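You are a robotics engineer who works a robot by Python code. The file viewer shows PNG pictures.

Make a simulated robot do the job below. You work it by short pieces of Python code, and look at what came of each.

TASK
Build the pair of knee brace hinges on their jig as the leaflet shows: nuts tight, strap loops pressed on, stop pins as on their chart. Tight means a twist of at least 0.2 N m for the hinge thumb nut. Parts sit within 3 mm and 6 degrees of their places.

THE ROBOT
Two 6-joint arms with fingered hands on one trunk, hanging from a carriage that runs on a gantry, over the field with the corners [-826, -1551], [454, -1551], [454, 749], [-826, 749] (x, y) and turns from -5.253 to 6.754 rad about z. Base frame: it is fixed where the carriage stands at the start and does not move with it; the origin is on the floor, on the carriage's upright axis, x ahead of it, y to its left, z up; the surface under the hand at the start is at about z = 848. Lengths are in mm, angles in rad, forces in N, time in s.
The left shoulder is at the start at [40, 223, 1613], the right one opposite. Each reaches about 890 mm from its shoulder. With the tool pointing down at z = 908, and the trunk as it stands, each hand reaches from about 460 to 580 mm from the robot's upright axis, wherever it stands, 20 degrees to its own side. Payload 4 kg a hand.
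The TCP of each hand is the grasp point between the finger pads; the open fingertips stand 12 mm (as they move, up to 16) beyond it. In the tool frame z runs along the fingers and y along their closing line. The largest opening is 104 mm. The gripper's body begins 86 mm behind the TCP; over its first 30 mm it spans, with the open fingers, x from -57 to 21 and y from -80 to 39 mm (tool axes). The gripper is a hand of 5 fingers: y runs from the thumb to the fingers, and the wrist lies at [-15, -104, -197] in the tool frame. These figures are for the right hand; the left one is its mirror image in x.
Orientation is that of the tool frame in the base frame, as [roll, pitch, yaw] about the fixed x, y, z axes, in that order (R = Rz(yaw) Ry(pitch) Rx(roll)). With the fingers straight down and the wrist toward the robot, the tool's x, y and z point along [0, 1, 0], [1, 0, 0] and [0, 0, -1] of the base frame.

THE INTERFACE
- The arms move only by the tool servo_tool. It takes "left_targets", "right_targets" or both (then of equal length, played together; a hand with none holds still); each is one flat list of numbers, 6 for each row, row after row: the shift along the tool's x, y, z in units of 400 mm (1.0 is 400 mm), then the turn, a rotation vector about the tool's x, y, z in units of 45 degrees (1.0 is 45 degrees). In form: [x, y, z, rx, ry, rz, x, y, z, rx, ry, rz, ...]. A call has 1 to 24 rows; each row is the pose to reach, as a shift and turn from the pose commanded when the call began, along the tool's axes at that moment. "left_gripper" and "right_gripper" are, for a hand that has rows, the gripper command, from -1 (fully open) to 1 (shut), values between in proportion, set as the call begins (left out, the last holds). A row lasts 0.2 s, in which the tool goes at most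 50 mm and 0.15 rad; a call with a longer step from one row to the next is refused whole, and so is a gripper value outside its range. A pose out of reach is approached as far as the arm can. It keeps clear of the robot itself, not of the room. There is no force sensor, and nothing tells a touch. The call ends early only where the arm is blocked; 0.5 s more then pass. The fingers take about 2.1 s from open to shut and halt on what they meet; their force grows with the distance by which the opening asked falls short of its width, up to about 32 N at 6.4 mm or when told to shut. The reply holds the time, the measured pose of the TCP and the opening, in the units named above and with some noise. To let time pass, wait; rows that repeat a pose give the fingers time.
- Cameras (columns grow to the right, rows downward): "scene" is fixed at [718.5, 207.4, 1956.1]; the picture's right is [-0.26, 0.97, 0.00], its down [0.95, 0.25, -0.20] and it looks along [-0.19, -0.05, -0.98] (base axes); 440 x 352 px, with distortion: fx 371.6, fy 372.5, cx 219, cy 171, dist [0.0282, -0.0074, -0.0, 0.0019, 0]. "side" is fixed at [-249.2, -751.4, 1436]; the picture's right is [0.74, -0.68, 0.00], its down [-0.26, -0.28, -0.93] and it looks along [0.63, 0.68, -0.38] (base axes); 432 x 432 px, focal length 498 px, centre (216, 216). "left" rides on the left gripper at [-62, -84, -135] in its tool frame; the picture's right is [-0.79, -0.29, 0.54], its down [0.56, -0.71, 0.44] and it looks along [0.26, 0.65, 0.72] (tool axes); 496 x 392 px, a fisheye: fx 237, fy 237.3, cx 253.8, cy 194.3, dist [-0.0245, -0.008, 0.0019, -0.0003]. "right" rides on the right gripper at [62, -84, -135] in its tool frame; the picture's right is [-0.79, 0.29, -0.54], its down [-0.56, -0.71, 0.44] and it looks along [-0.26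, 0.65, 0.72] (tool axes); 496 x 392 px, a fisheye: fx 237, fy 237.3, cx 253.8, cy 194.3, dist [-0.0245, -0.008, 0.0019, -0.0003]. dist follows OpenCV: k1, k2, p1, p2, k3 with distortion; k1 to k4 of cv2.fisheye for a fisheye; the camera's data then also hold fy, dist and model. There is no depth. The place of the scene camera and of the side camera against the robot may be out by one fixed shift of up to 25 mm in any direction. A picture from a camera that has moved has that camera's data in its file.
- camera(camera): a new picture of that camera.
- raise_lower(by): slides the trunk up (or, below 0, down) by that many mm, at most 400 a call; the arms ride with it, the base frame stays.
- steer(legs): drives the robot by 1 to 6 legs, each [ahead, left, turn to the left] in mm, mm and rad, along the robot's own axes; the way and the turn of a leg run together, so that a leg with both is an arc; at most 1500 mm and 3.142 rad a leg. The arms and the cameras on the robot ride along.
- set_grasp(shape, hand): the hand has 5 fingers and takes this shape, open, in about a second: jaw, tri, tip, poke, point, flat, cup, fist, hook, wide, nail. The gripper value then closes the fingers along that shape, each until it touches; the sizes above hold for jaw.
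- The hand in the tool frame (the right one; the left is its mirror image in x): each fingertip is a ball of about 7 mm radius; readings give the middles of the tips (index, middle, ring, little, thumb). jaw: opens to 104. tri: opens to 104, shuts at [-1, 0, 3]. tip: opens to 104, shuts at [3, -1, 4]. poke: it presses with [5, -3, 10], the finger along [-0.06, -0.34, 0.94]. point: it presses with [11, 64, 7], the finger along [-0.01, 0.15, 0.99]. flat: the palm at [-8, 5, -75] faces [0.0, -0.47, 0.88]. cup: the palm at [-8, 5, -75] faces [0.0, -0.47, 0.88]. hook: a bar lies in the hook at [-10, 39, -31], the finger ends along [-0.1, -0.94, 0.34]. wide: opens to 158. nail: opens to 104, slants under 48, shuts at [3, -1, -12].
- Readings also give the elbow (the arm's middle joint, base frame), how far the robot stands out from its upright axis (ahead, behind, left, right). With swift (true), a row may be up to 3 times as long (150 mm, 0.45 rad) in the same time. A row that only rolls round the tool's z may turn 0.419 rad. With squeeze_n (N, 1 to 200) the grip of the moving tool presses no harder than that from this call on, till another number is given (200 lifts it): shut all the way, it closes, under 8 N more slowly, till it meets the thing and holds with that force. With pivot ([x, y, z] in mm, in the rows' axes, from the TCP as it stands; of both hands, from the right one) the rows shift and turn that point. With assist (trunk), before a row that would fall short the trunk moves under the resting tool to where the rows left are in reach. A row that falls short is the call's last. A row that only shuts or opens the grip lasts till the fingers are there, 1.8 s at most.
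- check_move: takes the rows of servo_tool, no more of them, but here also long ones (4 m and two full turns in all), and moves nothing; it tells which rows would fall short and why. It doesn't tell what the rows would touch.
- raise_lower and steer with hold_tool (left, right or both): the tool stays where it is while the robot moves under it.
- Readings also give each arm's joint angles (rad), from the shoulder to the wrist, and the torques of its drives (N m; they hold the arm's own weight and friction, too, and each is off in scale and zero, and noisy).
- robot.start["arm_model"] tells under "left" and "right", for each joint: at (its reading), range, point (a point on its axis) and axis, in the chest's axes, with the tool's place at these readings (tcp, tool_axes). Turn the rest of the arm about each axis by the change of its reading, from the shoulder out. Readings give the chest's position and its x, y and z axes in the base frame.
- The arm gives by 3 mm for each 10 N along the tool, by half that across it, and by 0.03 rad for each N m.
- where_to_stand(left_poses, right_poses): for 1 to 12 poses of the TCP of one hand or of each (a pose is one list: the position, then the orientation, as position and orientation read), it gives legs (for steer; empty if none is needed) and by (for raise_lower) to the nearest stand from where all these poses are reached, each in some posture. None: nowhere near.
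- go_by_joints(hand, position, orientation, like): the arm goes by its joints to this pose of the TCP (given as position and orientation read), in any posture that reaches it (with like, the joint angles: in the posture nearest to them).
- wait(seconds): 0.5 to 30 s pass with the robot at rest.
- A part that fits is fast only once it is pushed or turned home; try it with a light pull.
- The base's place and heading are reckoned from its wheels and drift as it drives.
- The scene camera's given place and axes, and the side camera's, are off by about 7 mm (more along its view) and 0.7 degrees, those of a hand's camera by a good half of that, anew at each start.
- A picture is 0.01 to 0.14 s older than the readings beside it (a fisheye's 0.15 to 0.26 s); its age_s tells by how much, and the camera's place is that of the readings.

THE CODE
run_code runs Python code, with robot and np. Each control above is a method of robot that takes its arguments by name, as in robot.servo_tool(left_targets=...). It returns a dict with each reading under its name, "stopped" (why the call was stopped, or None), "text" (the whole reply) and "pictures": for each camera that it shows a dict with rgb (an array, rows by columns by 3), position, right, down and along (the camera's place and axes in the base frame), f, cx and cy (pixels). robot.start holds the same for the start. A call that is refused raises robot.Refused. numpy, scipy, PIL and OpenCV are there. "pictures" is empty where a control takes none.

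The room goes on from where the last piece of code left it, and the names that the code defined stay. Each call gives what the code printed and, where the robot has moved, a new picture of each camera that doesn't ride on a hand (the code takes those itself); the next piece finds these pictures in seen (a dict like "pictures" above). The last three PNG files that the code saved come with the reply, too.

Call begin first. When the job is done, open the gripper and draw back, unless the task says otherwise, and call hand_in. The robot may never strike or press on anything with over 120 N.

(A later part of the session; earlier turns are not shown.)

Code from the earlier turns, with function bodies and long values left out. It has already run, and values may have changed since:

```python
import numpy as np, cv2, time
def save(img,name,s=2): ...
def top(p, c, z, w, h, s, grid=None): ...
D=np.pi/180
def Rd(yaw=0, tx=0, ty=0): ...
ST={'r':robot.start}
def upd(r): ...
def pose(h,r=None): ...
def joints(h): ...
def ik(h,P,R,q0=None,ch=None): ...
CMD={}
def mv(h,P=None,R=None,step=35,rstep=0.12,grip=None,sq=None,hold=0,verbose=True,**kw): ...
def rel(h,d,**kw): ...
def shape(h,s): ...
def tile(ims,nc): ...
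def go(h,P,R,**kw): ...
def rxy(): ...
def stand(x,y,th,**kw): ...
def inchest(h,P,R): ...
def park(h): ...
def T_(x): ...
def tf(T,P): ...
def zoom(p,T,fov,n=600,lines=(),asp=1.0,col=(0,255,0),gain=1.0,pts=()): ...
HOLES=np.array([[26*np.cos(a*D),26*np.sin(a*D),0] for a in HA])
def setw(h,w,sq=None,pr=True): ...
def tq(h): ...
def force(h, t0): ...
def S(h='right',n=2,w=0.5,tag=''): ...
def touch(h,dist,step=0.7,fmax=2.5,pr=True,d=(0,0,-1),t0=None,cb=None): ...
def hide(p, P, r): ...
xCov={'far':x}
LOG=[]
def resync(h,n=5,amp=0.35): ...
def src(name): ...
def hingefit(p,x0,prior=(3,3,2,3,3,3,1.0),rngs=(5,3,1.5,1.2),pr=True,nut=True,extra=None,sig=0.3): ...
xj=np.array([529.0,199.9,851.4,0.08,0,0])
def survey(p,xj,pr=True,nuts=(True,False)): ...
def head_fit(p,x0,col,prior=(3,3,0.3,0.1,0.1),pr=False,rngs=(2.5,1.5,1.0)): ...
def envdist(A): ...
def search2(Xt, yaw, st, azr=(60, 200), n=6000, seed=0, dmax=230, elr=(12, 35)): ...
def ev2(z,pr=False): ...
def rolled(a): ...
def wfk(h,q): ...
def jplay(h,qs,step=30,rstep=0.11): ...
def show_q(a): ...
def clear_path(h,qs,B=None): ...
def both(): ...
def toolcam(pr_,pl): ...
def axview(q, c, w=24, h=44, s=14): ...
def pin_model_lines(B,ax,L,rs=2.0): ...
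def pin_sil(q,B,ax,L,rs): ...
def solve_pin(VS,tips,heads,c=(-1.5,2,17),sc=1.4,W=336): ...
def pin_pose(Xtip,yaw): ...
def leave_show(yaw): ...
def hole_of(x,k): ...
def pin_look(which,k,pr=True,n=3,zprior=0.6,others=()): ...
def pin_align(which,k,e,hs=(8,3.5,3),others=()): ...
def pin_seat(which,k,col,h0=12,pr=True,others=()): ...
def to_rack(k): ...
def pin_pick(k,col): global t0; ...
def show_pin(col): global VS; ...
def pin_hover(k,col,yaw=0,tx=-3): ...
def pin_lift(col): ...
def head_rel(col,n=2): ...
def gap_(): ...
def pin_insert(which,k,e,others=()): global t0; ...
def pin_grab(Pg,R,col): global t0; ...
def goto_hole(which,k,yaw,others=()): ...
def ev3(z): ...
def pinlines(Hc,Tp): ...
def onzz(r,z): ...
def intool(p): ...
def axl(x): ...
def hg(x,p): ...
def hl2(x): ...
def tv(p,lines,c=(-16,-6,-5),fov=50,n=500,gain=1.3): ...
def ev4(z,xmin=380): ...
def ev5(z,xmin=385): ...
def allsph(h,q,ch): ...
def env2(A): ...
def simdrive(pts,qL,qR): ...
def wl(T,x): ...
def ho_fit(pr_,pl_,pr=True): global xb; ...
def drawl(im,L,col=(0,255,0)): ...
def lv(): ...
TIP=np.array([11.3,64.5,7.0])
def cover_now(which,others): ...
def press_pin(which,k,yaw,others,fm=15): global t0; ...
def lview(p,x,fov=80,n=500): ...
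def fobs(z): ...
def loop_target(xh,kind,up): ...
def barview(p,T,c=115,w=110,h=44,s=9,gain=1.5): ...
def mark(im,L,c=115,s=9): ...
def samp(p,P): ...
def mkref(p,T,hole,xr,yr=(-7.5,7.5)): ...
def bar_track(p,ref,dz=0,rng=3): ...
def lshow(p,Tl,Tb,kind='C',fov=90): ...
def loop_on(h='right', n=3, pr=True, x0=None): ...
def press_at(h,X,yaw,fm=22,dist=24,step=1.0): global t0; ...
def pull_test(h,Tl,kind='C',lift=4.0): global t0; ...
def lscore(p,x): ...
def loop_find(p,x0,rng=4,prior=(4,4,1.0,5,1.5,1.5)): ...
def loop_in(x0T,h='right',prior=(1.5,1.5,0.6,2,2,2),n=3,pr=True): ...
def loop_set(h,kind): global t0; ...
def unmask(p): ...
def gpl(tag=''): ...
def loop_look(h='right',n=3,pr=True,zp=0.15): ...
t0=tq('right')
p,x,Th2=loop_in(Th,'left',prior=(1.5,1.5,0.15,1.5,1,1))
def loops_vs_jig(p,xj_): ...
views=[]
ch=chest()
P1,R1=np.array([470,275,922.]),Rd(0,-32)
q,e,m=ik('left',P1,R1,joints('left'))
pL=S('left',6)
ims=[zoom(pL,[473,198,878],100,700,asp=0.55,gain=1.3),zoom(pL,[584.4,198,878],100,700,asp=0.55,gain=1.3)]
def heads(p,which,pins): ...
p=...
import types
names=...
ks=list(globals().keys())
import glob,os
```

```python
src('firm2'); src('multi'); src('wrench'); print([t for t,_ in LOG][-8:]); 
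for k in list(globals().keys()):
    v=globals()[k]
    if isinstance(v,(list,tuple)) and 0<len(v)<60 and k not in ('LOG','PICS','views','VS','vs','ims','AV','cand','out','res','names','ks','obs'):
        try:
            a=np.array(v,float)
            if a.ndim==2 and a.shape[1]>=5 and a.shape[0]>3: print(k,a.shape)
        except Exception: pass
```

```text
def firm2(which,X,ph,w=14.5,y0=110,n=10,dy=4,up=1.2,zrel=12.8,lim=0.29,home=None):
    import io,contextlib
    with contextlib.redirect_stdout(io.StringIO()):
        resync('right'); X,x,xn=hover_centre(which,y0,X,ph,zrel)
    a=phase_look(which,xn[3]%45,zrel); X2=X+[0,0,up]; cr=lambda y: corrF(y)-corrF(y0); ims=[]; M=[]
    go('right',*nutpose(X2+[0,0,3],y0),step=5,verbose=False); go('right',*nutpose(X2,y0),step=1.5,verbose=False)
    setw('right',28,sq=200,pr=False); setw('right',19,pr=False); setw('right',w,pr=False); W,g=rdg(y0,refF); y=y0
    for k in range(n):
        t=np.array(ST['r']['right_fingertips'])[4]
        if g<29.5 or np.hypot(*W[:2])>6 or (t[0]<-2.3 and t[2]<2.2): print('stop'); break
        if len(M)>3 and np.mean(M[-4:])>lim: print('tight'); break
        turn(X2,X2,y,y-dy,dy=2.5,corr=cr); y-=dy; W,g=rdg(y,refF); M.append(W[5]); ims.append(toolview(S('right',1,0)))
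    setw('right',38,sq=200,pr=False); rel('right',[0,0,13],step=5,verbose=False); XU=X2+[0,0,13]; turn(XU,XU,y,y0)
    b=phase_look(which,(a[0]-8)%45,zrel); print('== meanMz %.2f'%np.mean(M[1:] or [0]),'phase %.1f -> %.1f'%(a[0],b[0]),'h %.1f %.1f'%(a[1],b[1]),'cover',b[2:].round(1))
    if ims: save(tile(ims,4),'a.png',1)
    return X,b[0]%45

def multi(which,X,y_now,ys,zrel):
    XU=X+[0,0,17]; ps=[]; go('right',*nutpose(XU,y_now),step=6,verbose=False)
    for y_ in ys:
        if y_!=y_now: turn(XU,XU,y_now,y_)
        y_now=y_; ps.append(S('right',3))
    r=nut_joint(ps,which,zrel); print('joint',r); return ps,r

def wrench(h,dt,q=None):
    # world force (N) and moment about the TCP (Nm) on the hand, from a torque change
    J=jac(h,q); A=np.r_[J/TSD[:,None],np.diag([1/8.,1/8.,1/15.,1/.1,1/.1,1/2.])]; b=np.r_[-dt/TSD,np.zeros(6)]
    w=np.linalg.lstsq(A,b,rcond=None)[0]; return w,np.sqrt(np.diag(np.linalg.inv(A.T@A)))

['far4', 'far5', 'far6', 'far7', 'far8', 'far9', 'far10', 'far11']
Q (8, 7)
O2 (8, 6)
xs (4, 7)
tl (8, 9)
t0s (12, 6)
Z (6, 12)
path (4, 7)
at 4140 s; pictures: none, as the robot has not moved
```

```python
go('left',[400,300,1000],Rd(0,-10),step=20,verbose=False); park('left'); stand(-141,331,30*D)
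go('right',*inchest('right',[450,-400,-440],Rd(0)),verbose=False); shape('right','point'); go('right',[455,160,960],Rd(80),step=20,verbose=False)
xCov['far'][:2]=[584.4,198.6]; xCov['near'][:2]=[473.0,198.6]
def press_pin(which,k,yaw,others,fm=23):
    global t0
    R=Rd(yaw); Hh=hole_of(xCov[which],k)
    go('right',Hh+[0,0,34]-R@TIP,R,step=20,verbose=False); resync('right')
    p,x=cover_now(which,others); e=tf(p['T'],TIP)-hole_of(x,k); print('cover',x[:6],'tip-hole',e)
    if np.hypot(*e[:2])>5: return p,x
    rel('right',[-e[0],-e[1],15-e[2]],step=6,verbose=False); t0=tq('right')
    hit=touch('right',22,1.3,fm,t0=t0); print(np.array(ST['r']['right_fingertips'])[0],'tip-hole',tf(pose('right'),TIP)-hole_of(x,k))
    p=S('right',1); rel('right',[0,0,42],step=5,verbose=False); return p,x
p,x=press_pin('near',0,85,(0,5)); ims=[zoom(p,np.r_[x[:2],880],110,500,gain=1.3)]
p,x=press_pin('near',5,70,(0,5)); ims+=[zoom(p,np.r_[x[:2],880],110,500,gain=1.3)]
save(tile(ims,2),'a.png',1)
```

```text
left at [ 175.3  338.4 1028.1] dev [-0.5  -1.96  1.4 ] rotdev(deg) [ 0.02 -0.15 -0.08] w 28.6 t 4144.3
drive None [-137.3, 334.8, 0.521] [-139.2, 334.3, 1421.6]
right point 0.0 [[12.2, 65.0, -1.1], [-10.3, -8.3, -50.5], [-25.9, -9.0, -56.4], [-42.3, -11.8, -61.1], [20.0, 33.6, -27.1]]
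resync [ 0.22  0.98 -0.56] [ 0.14 -0.13 -0.08]
cover [473.03 198.44 872.63  89.39   0.    -0.27] tip-hole [ 0.78  0.1  34.15]
right at [458.9 146.5 883.5] dev [ 4.44  1.4  11.81] rotdev(deg) [3.12 0.15 0.74] w 0.0 t 4168.3
Traceback (most recent call last):
  File "code417", line 13, in <module>
    p,x=press_pin('near',0,85,(0,5)); ims=[zoom(p,np.r_[x[:2],880],110,500,gain=1.3)]
        ~~~~~~~~~^^^^^^^^^^^^^^^^^^^
  File "code417", line 11, in press_pin
    hit=touch('right',22,1.3,fm,t0=t0); print(np.array(ST['r']['right_fingertips'])[0],'tip-hole',tf(pose('right'),TIP)-hole_of(x,k))
RuntimeError: off its aim: dev 12.7 rd 0.06
at 4168 s; pictures: scene, side
```

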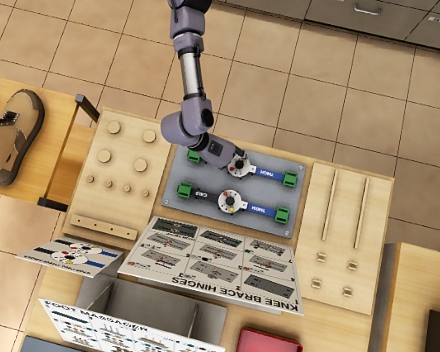

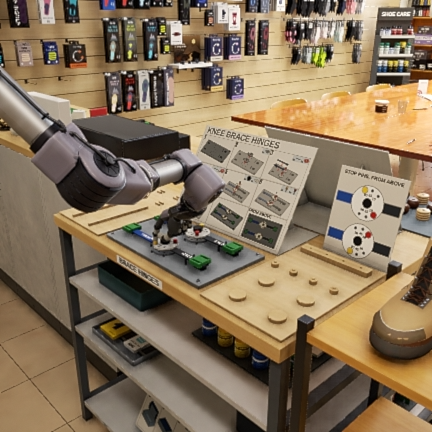

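```python
print('F',force('right',t0),np.array(ST['r']['right_fingertips'])[0]); p=S('right',2); ims=[zoom(p,[473,198,880],110,500,gain=1.3)]
mv('right',CMD['right'][0]+[0,0,12],step=4,verbose=False,tol=20); rel('right',[0,0,36],step=6,verbose=False)
p,x=cover_now('near',(0,5)); print(x); ims+=[zoom(p,[473,198,880],110,500,gain=1.3)]; save(tile(ims,2),'a.png',1)
```

```text
F [-5.55  1.5  25.77] [11.9 64.1 -1.4]
[472.16 198.12 872.91  89.89   0.52  -0.08   0.57]
at 4172 s; pictures: scene, side, a.png
```

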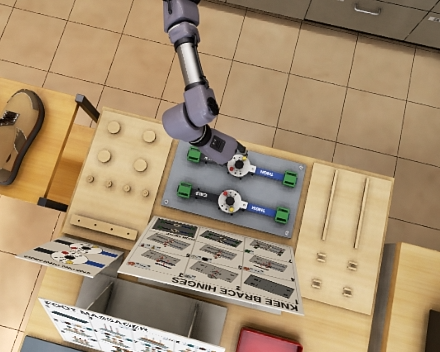

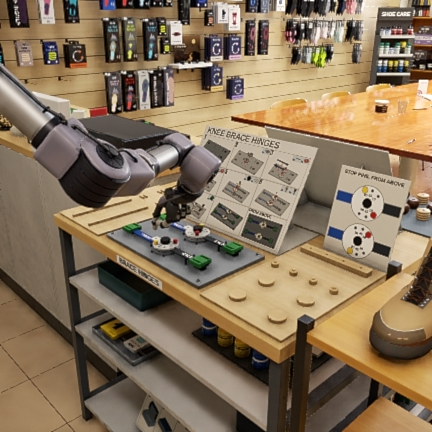

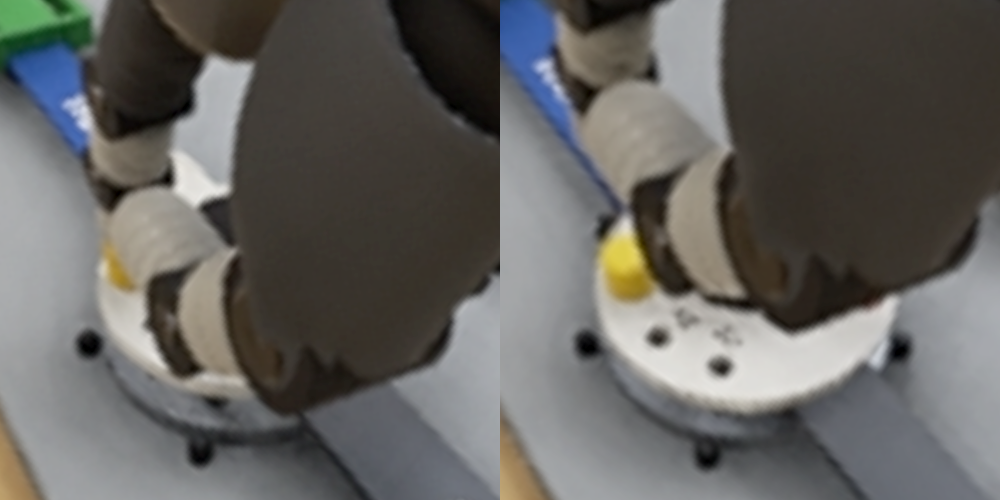

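```python
def press_pin(which,k,yaw,others,fm=20):
    global t0
    R=Rd(yaw); Hh=hole_of(xCov[which],k)
    go('right',Hh+[0,0,34]-R@TIP,R,step=20,verbose=False); resync('right')
    p,x=cover_now(which,others); e=tf(p['T'],TIP)-hole_of(x,k); print('cover',x[:6],'tip-hole',e)
    if np.hypot(*e[:2])>5: return p,x
    rel('right',[-e[0],-e[1],15-e[2]],step=6,verbose=False); t0=tq('right'); fs=[]; n=0
    while n<18:
        mv('right',CMD['right'][0]+[0,0,-1.2],verbose=False,tol=20); n+=1; F=force('right',t0); fs.append(round(F[2],1))
        if len(fs)>1 and (fs[-1]+fs[-2])/2>fm: break
    print(fs,F); p=S('right',1); mv('right',CMD['right'][0]+[0,0,12],step=4,verbose=False,tol=20); rel('right',[0,0,34],step=6,verbose=False); return p,x
p,x=press_pin('near',5,70,(0,5)); ims=[zoom(p,np.r_[x[:2],880],110,450,gain=1.3)]
rel('right',[0,0,10],verbose=False); a=rxy(); stand(a[0]+112,a[1]-20,a[2])
p,x=press_pin('far',3,75,(2,3)); ims+=[zoom(p,np.r_[x[:2],880],110,450,gain=1.3)]
p,x=press_pin('far',2,95,(2,3)); ims+=[zoom(p,np.r_[x[:2],880],110,450,gain=1.3)]
save(tile(ims,3),'a.png',1)
```

```text
resync [-0.26 -0.36  0.55] [-0.17  0.01  0.45]
cover [472.5  198.77 872.85  89.56  -0.24  -0.18] tip-hole [ 1.03 -0.49 34.59]
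[np.float64(-0.1), np.float64(0.7), np.float64(1.4), np.float64(1.9), np.float64(3.3), np.float64(3.5), np.float64(6.7), np.float64(6.7), np.float64(6.3), np.float64(9.5), np.float64(12.2), np.float64(11.4), np.float64(13.9), np.float64(16.7), np.float64(19.0), np.float64(20.0), np.float64(20.9)] [-3.58  1.96 20.94]
drive None [-29.2, 317.6, 0.523] [-28.2, 315.2, 1421.8]
resync [ 0.31  0.47 -0.71] [0.05 0.05 0.07]
cover [584.17 199.4  873.3   89.62  -0.22  -0.19] tip-hole [ 0.86  0.24 33.09]
[np.float64(0.8), np.float64(-0.4), np.float64(0.4), np.float64(0.7), np.float64(2.7), np.float64(5.3), np.float64(5.3), np.float64(7.5), np.float64(7.8), np.float64(9.6), np.float64(10.0), np.float64(11.8), np.float64(12.2), np.float64(15.9), np.float64(17.1), np.float64(17.6), np.float64(22.3), np.float64(22.6)] [-3.92  2.57 22.65]
resync [-1.07  0.65 -0.58] [-0.1   0.11  0.04]
cover [583.63 197.84 871.37  89.46  -0.59   0.12] tip-hole [ 0.22 -0.1  32.62]
[np.float64(-0.8), np.float64(0.4), np.float64(-0.7), np.float64(0.9), np.float64(0.3), np.float64(1.9), np.float64(3.0), np.float64(6.1), np.float64(8.0), np.float64(6.8), np.float64(10.2), np.float64(13.4), np.float64(14.9), np.float64(14.9), np.float64(18.4), np.float64(18.8), np.float64(21.2), np.float64(24.1)] [-4.53  2.82 24.08]
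at 4227 s; pictures: scene, side, a.png
```

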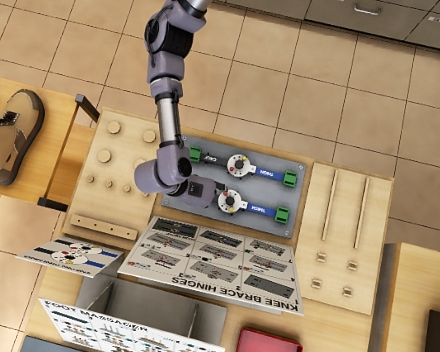

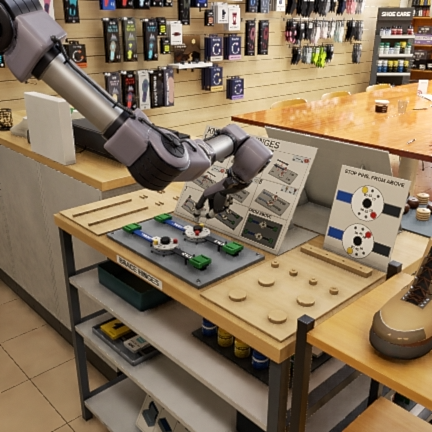

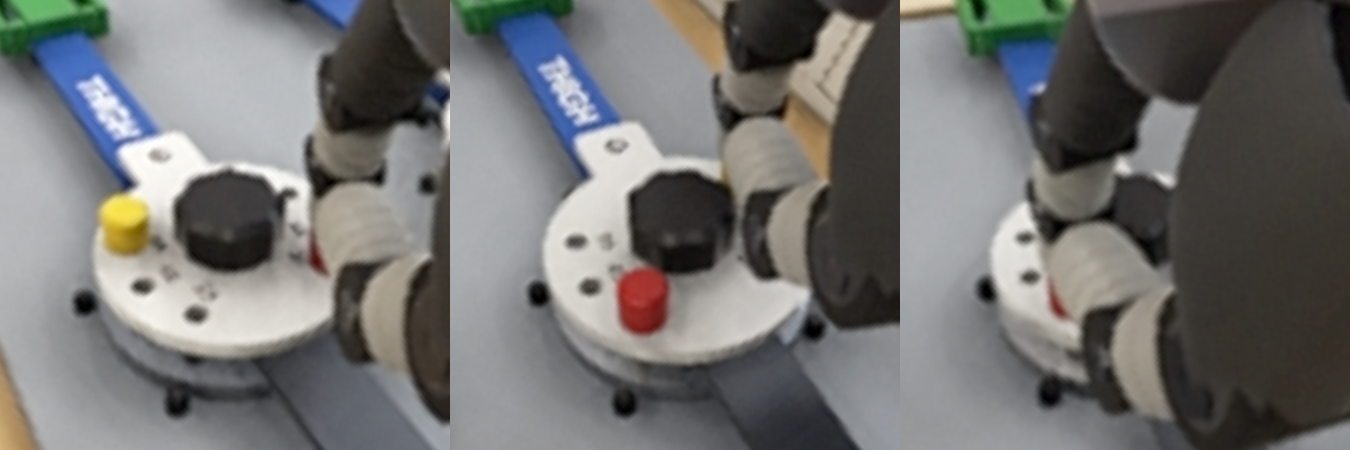

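```python
rel('right',[0,0,40],step=12,verbose=False); shape('right','jaw'); setw('right',104,sq=200,pr=False)
go('right',[560,160,985],Rd(45),step=20,verbose=False); stand(-80,290,30*D)
views=[]
for P,R in (([510,170,985],Rd(10,0)),([540,210,990],Rd(25,3)),([470,90,975],Rd(-10,0)),([580,260,985],Rd(20,3))):
    try:
        go('right',P,R,step=20,verbose=False); views.append(S('right',4))
    except Exception as e: print('skip',P,e)
for p in views:
    out,xj2=survey(p,xj,nuts=(True,True)); loops_vs_jig(p,xj2)
save(tile([top(p,[529,205],871,420,240,1.8) for p in views],2),'a.png',1)
```

```text
right jaw 97.2 [[11.0, 58.7, 2.9], [-9.7, 55.1, 4.1], [-30.3, 51.8, 1.4], [-52.9, 44.2, -14.0], [0.4, -55.9, 2.5]]
drive None [-83.6, 291.0, 0.525] [-80.0, 290.6, 1420.7]
far [584.54 198.72 872.79  89.72   0.16  -0.8    0.82] err [-0.79 -0.73  0.25  0.16 -0.8  -0.33]
near [473.15 198.44 873.42  89.56  -0.75  -0.89   0.45] err [-0.38 -0.91  0.88 -0.75 -0.9  -0.5 ]
jig [529.43 199.4  851.85   0.05] 69
   far T off [ 0.06 -1.02 -0.02] yaw -0.7 sc 0.34 n 90 dist 328
   far C off [-2.  0.  0.] yaw -0.1 sc 0.80 n 0 dist 330
   near T off [ 1.31 -1.25 -0.04] yaw 0.2 sc 0.31 n 98 dist 290
   near C off [ 0.24 -1.   -0.  ] yaw 1.6 sc 0.46 n 65 dist 291
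far [584.2  198.88 873.13  89.15  -0.89  -0.07   0.64] err [-0.66 -0.95  0.52 -0.89 -0.08 -0.91]
near [473.02 198.65 873.32  89.7    0.45  -0.29   1.94] err [-0.04 -1.05  0.71  0.45 -0.29 -0.36]
jig [528.96 199.77 851.91   0.06] 67
   far T off [ 0.49 -1.34 -0.04] yaw 0.6 sc 0.35 n 90 dist 315
   far C off [ 0.47 -0.71  0.01] yaw 0.5 sc 0.50 n 51 dist 332
   near T off [ 1.49 -0.98 -0.  ] yaw -0.9 sc 0.32 n 98 dist 286
far [584.78 199.71 872.4   89.45  -0.18  -0.86   0.69] err [-0.37 -1.06 -0.14 -0.17 -0.86 -0.61]
near [473.26 199.45 872.55  89.74   0.1   -0.83   0.39] err [-0.1  -1.2   0.01  0.11 -0.83 -0.33]
jig [529.26 200.7  851.84   0.06] 68
   far C off [ 0.8  -1.17 -0.06] yaw 0.6 sc 0.42 n 80 dist 312
   near C off [ 0.25 -0.69 -0.02] yaw 0.8 sc 0.37 n 88 dist 263
far [584.46 199.5  872.11  89.93   0.17  -0.37   0.78] err [-0.16 -0.54 -0.52  0.17 -0.37 -0.21]
near [473.06 198.98 873.03  89.85  -0.03   0.13   1.98] err [ 0.24 -0.77  0.4  -0.03  0.13 -0.29]
jig [528.72 199.9  851.93   0.14] 59
   far T off [ 0.34 -1.59 -0.05] yaw -0.1 sc 0.38 n 88 dist 274
   far C off [ 0.61 -0.69 -0.03] yaw 1.7 sc 0.36 n 84 dist 348
   near T off [ 1.54 -1.49  0.06] yaw -0.6 sc 0.33 n 93 dist 259
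at 4243 s; pictures: scene, side, a.png
```

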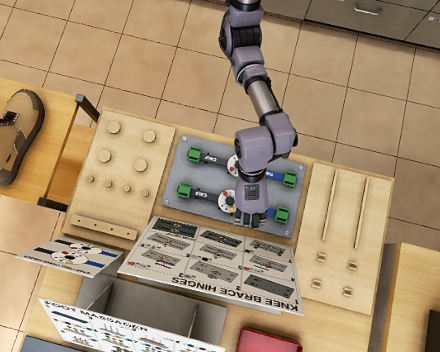

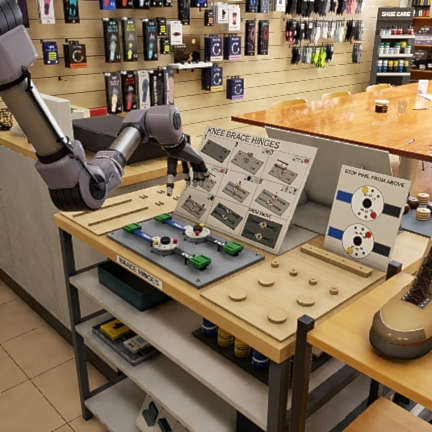

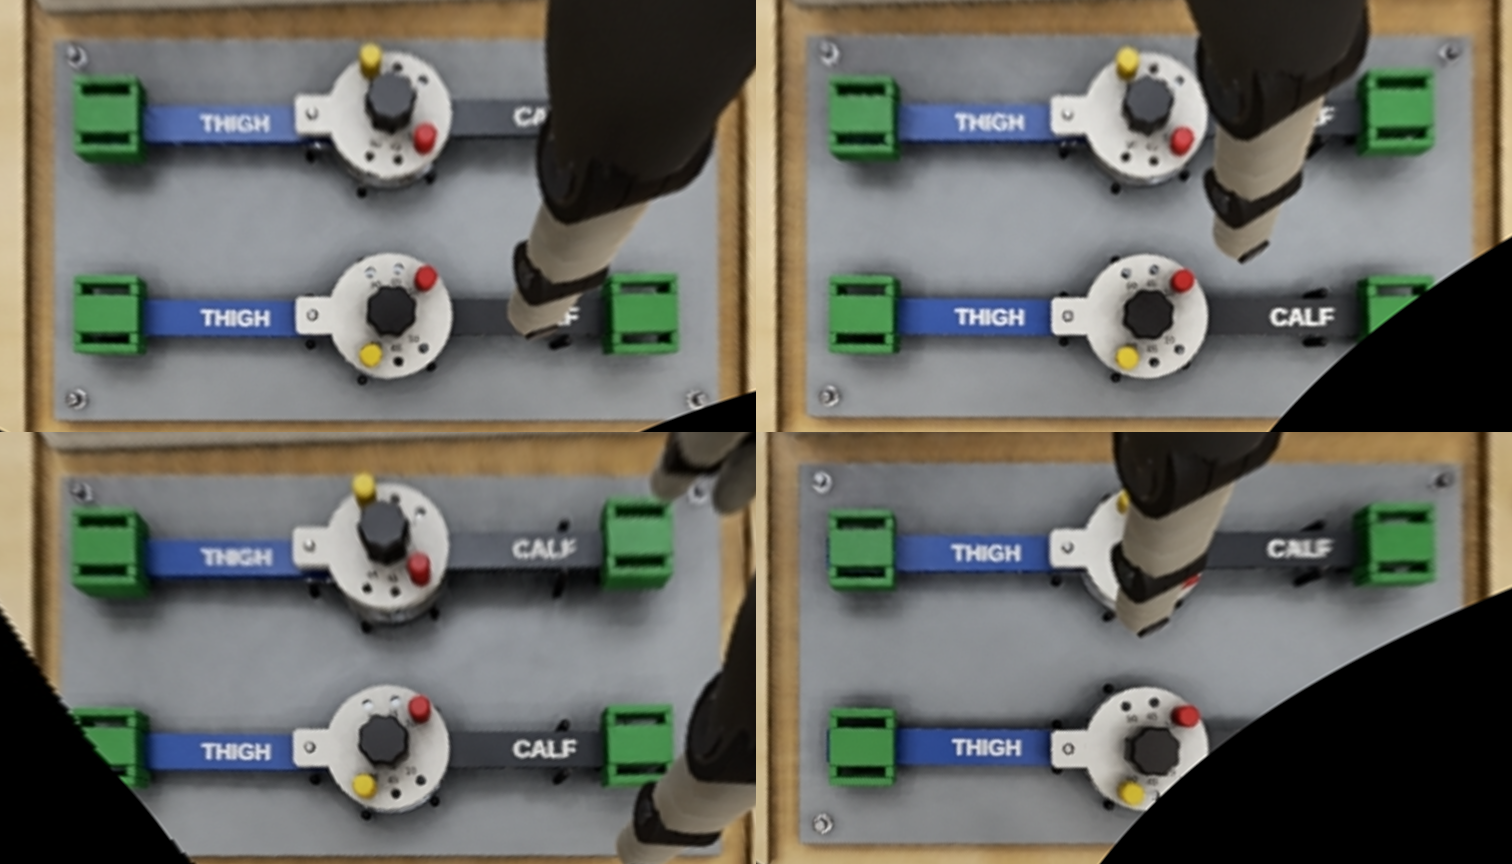

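```python
park('right'); shape('left','jaw'); setw('left',104,sq=200,pr=False); stand(-200,100,0); upd(robot.wait(seconds=3))
a=robot.camera(camera='scene')['pictures']['scene']['rgb']; b=robot.camera(camera='side')['pictures']['side']['rgb']
s0=robot.start['pictures']; print(list(s0.keys()), pose('left')[0], pose('right')[0], ST['r']['left_width'], ST['r']['right_width'])
save(tile([s0['scene']['rgb'],a],2),'a.png',1.7); save(tile([s0['side']['rgb'],b],2),'b.png',1.7)
```

```text
right at [ 347.4  156.  1026.2] dev [2.9  2.18 0.5 ] rotdev(deg) [ 0.01 -0.36 -0.23] w 104.0 t 4246.1
left jaw 96.1 [[-11.0, 58.3, 3.4], [9.9, 57.8, 3.9], [29.7, 48.8, 2.0], [53.6, 44.8, -13.7], [-0.8, -59.0, 2.4]]
drive None [-199.4, 96.4, 0.016] [-199.4, 99.0, 1422.5]
['scene', 'right', 'left', 'side'] [  94.3  434.5 1028.8] [ 108.8 -225.2 1026.4] 101.5 104.0
at 4254 s; pictures: scene, side, a.png, b.png
```

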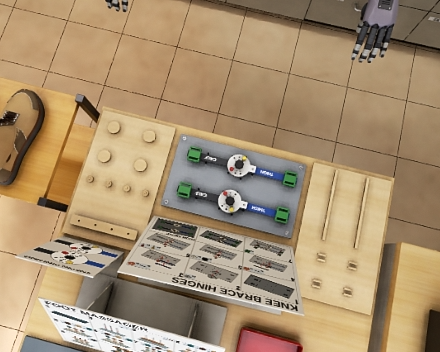

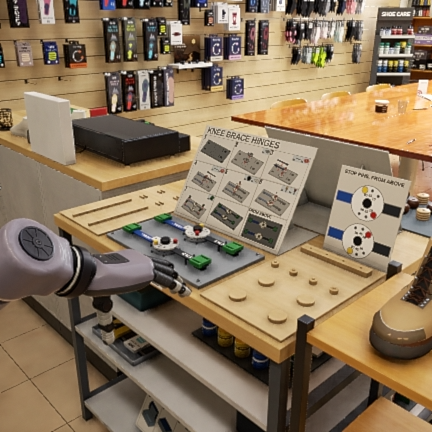

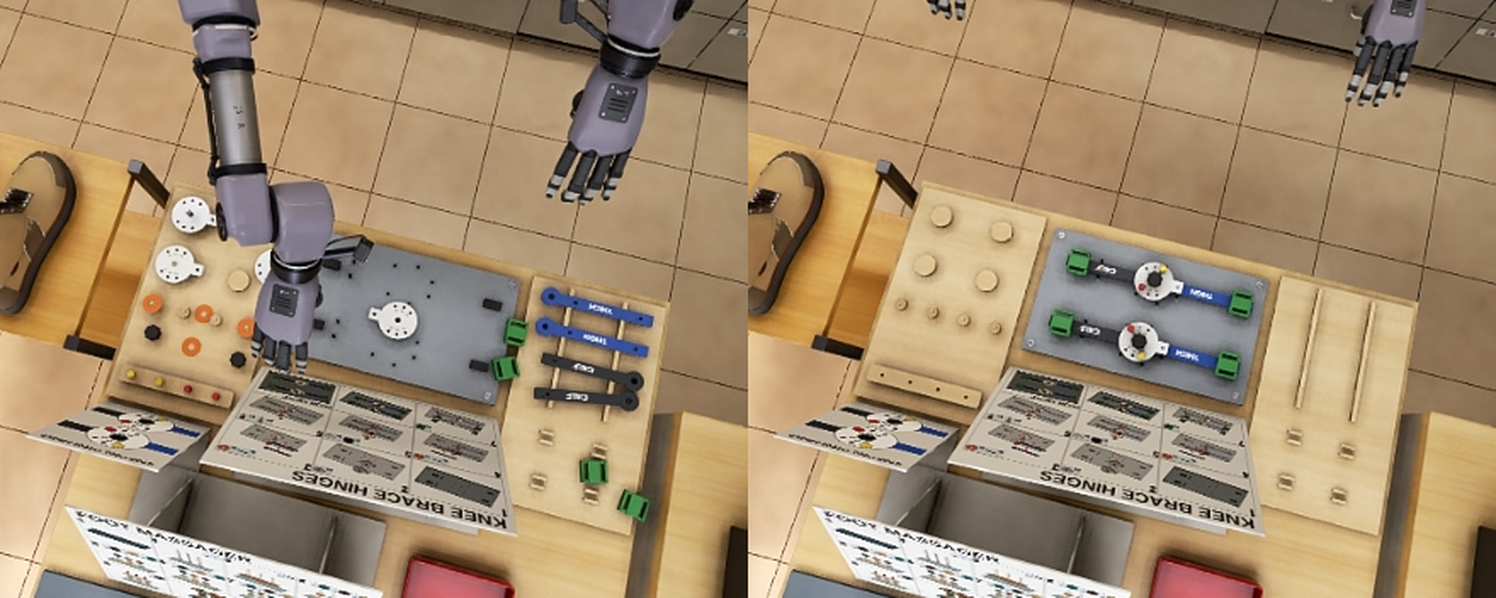

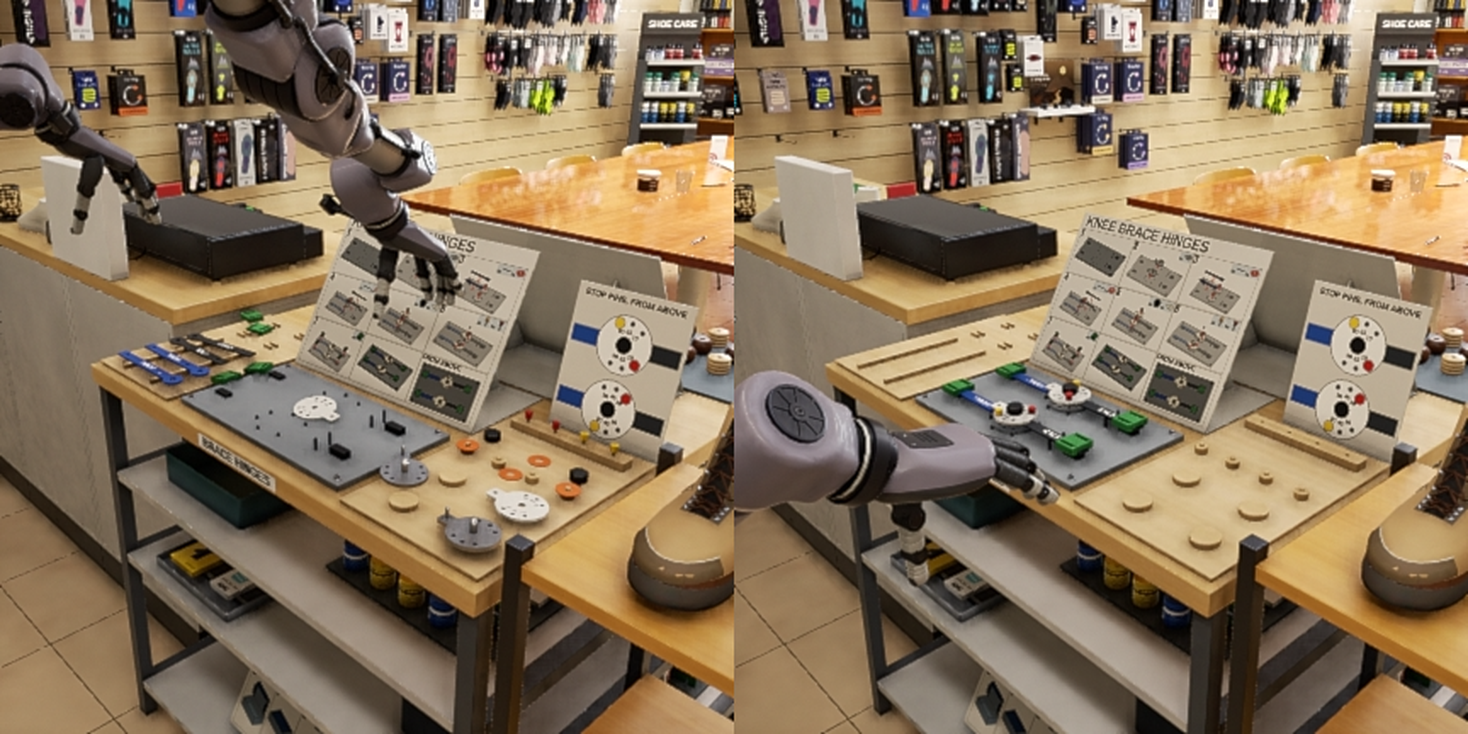

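Request:
hand_in()

```text
Handed in.
```

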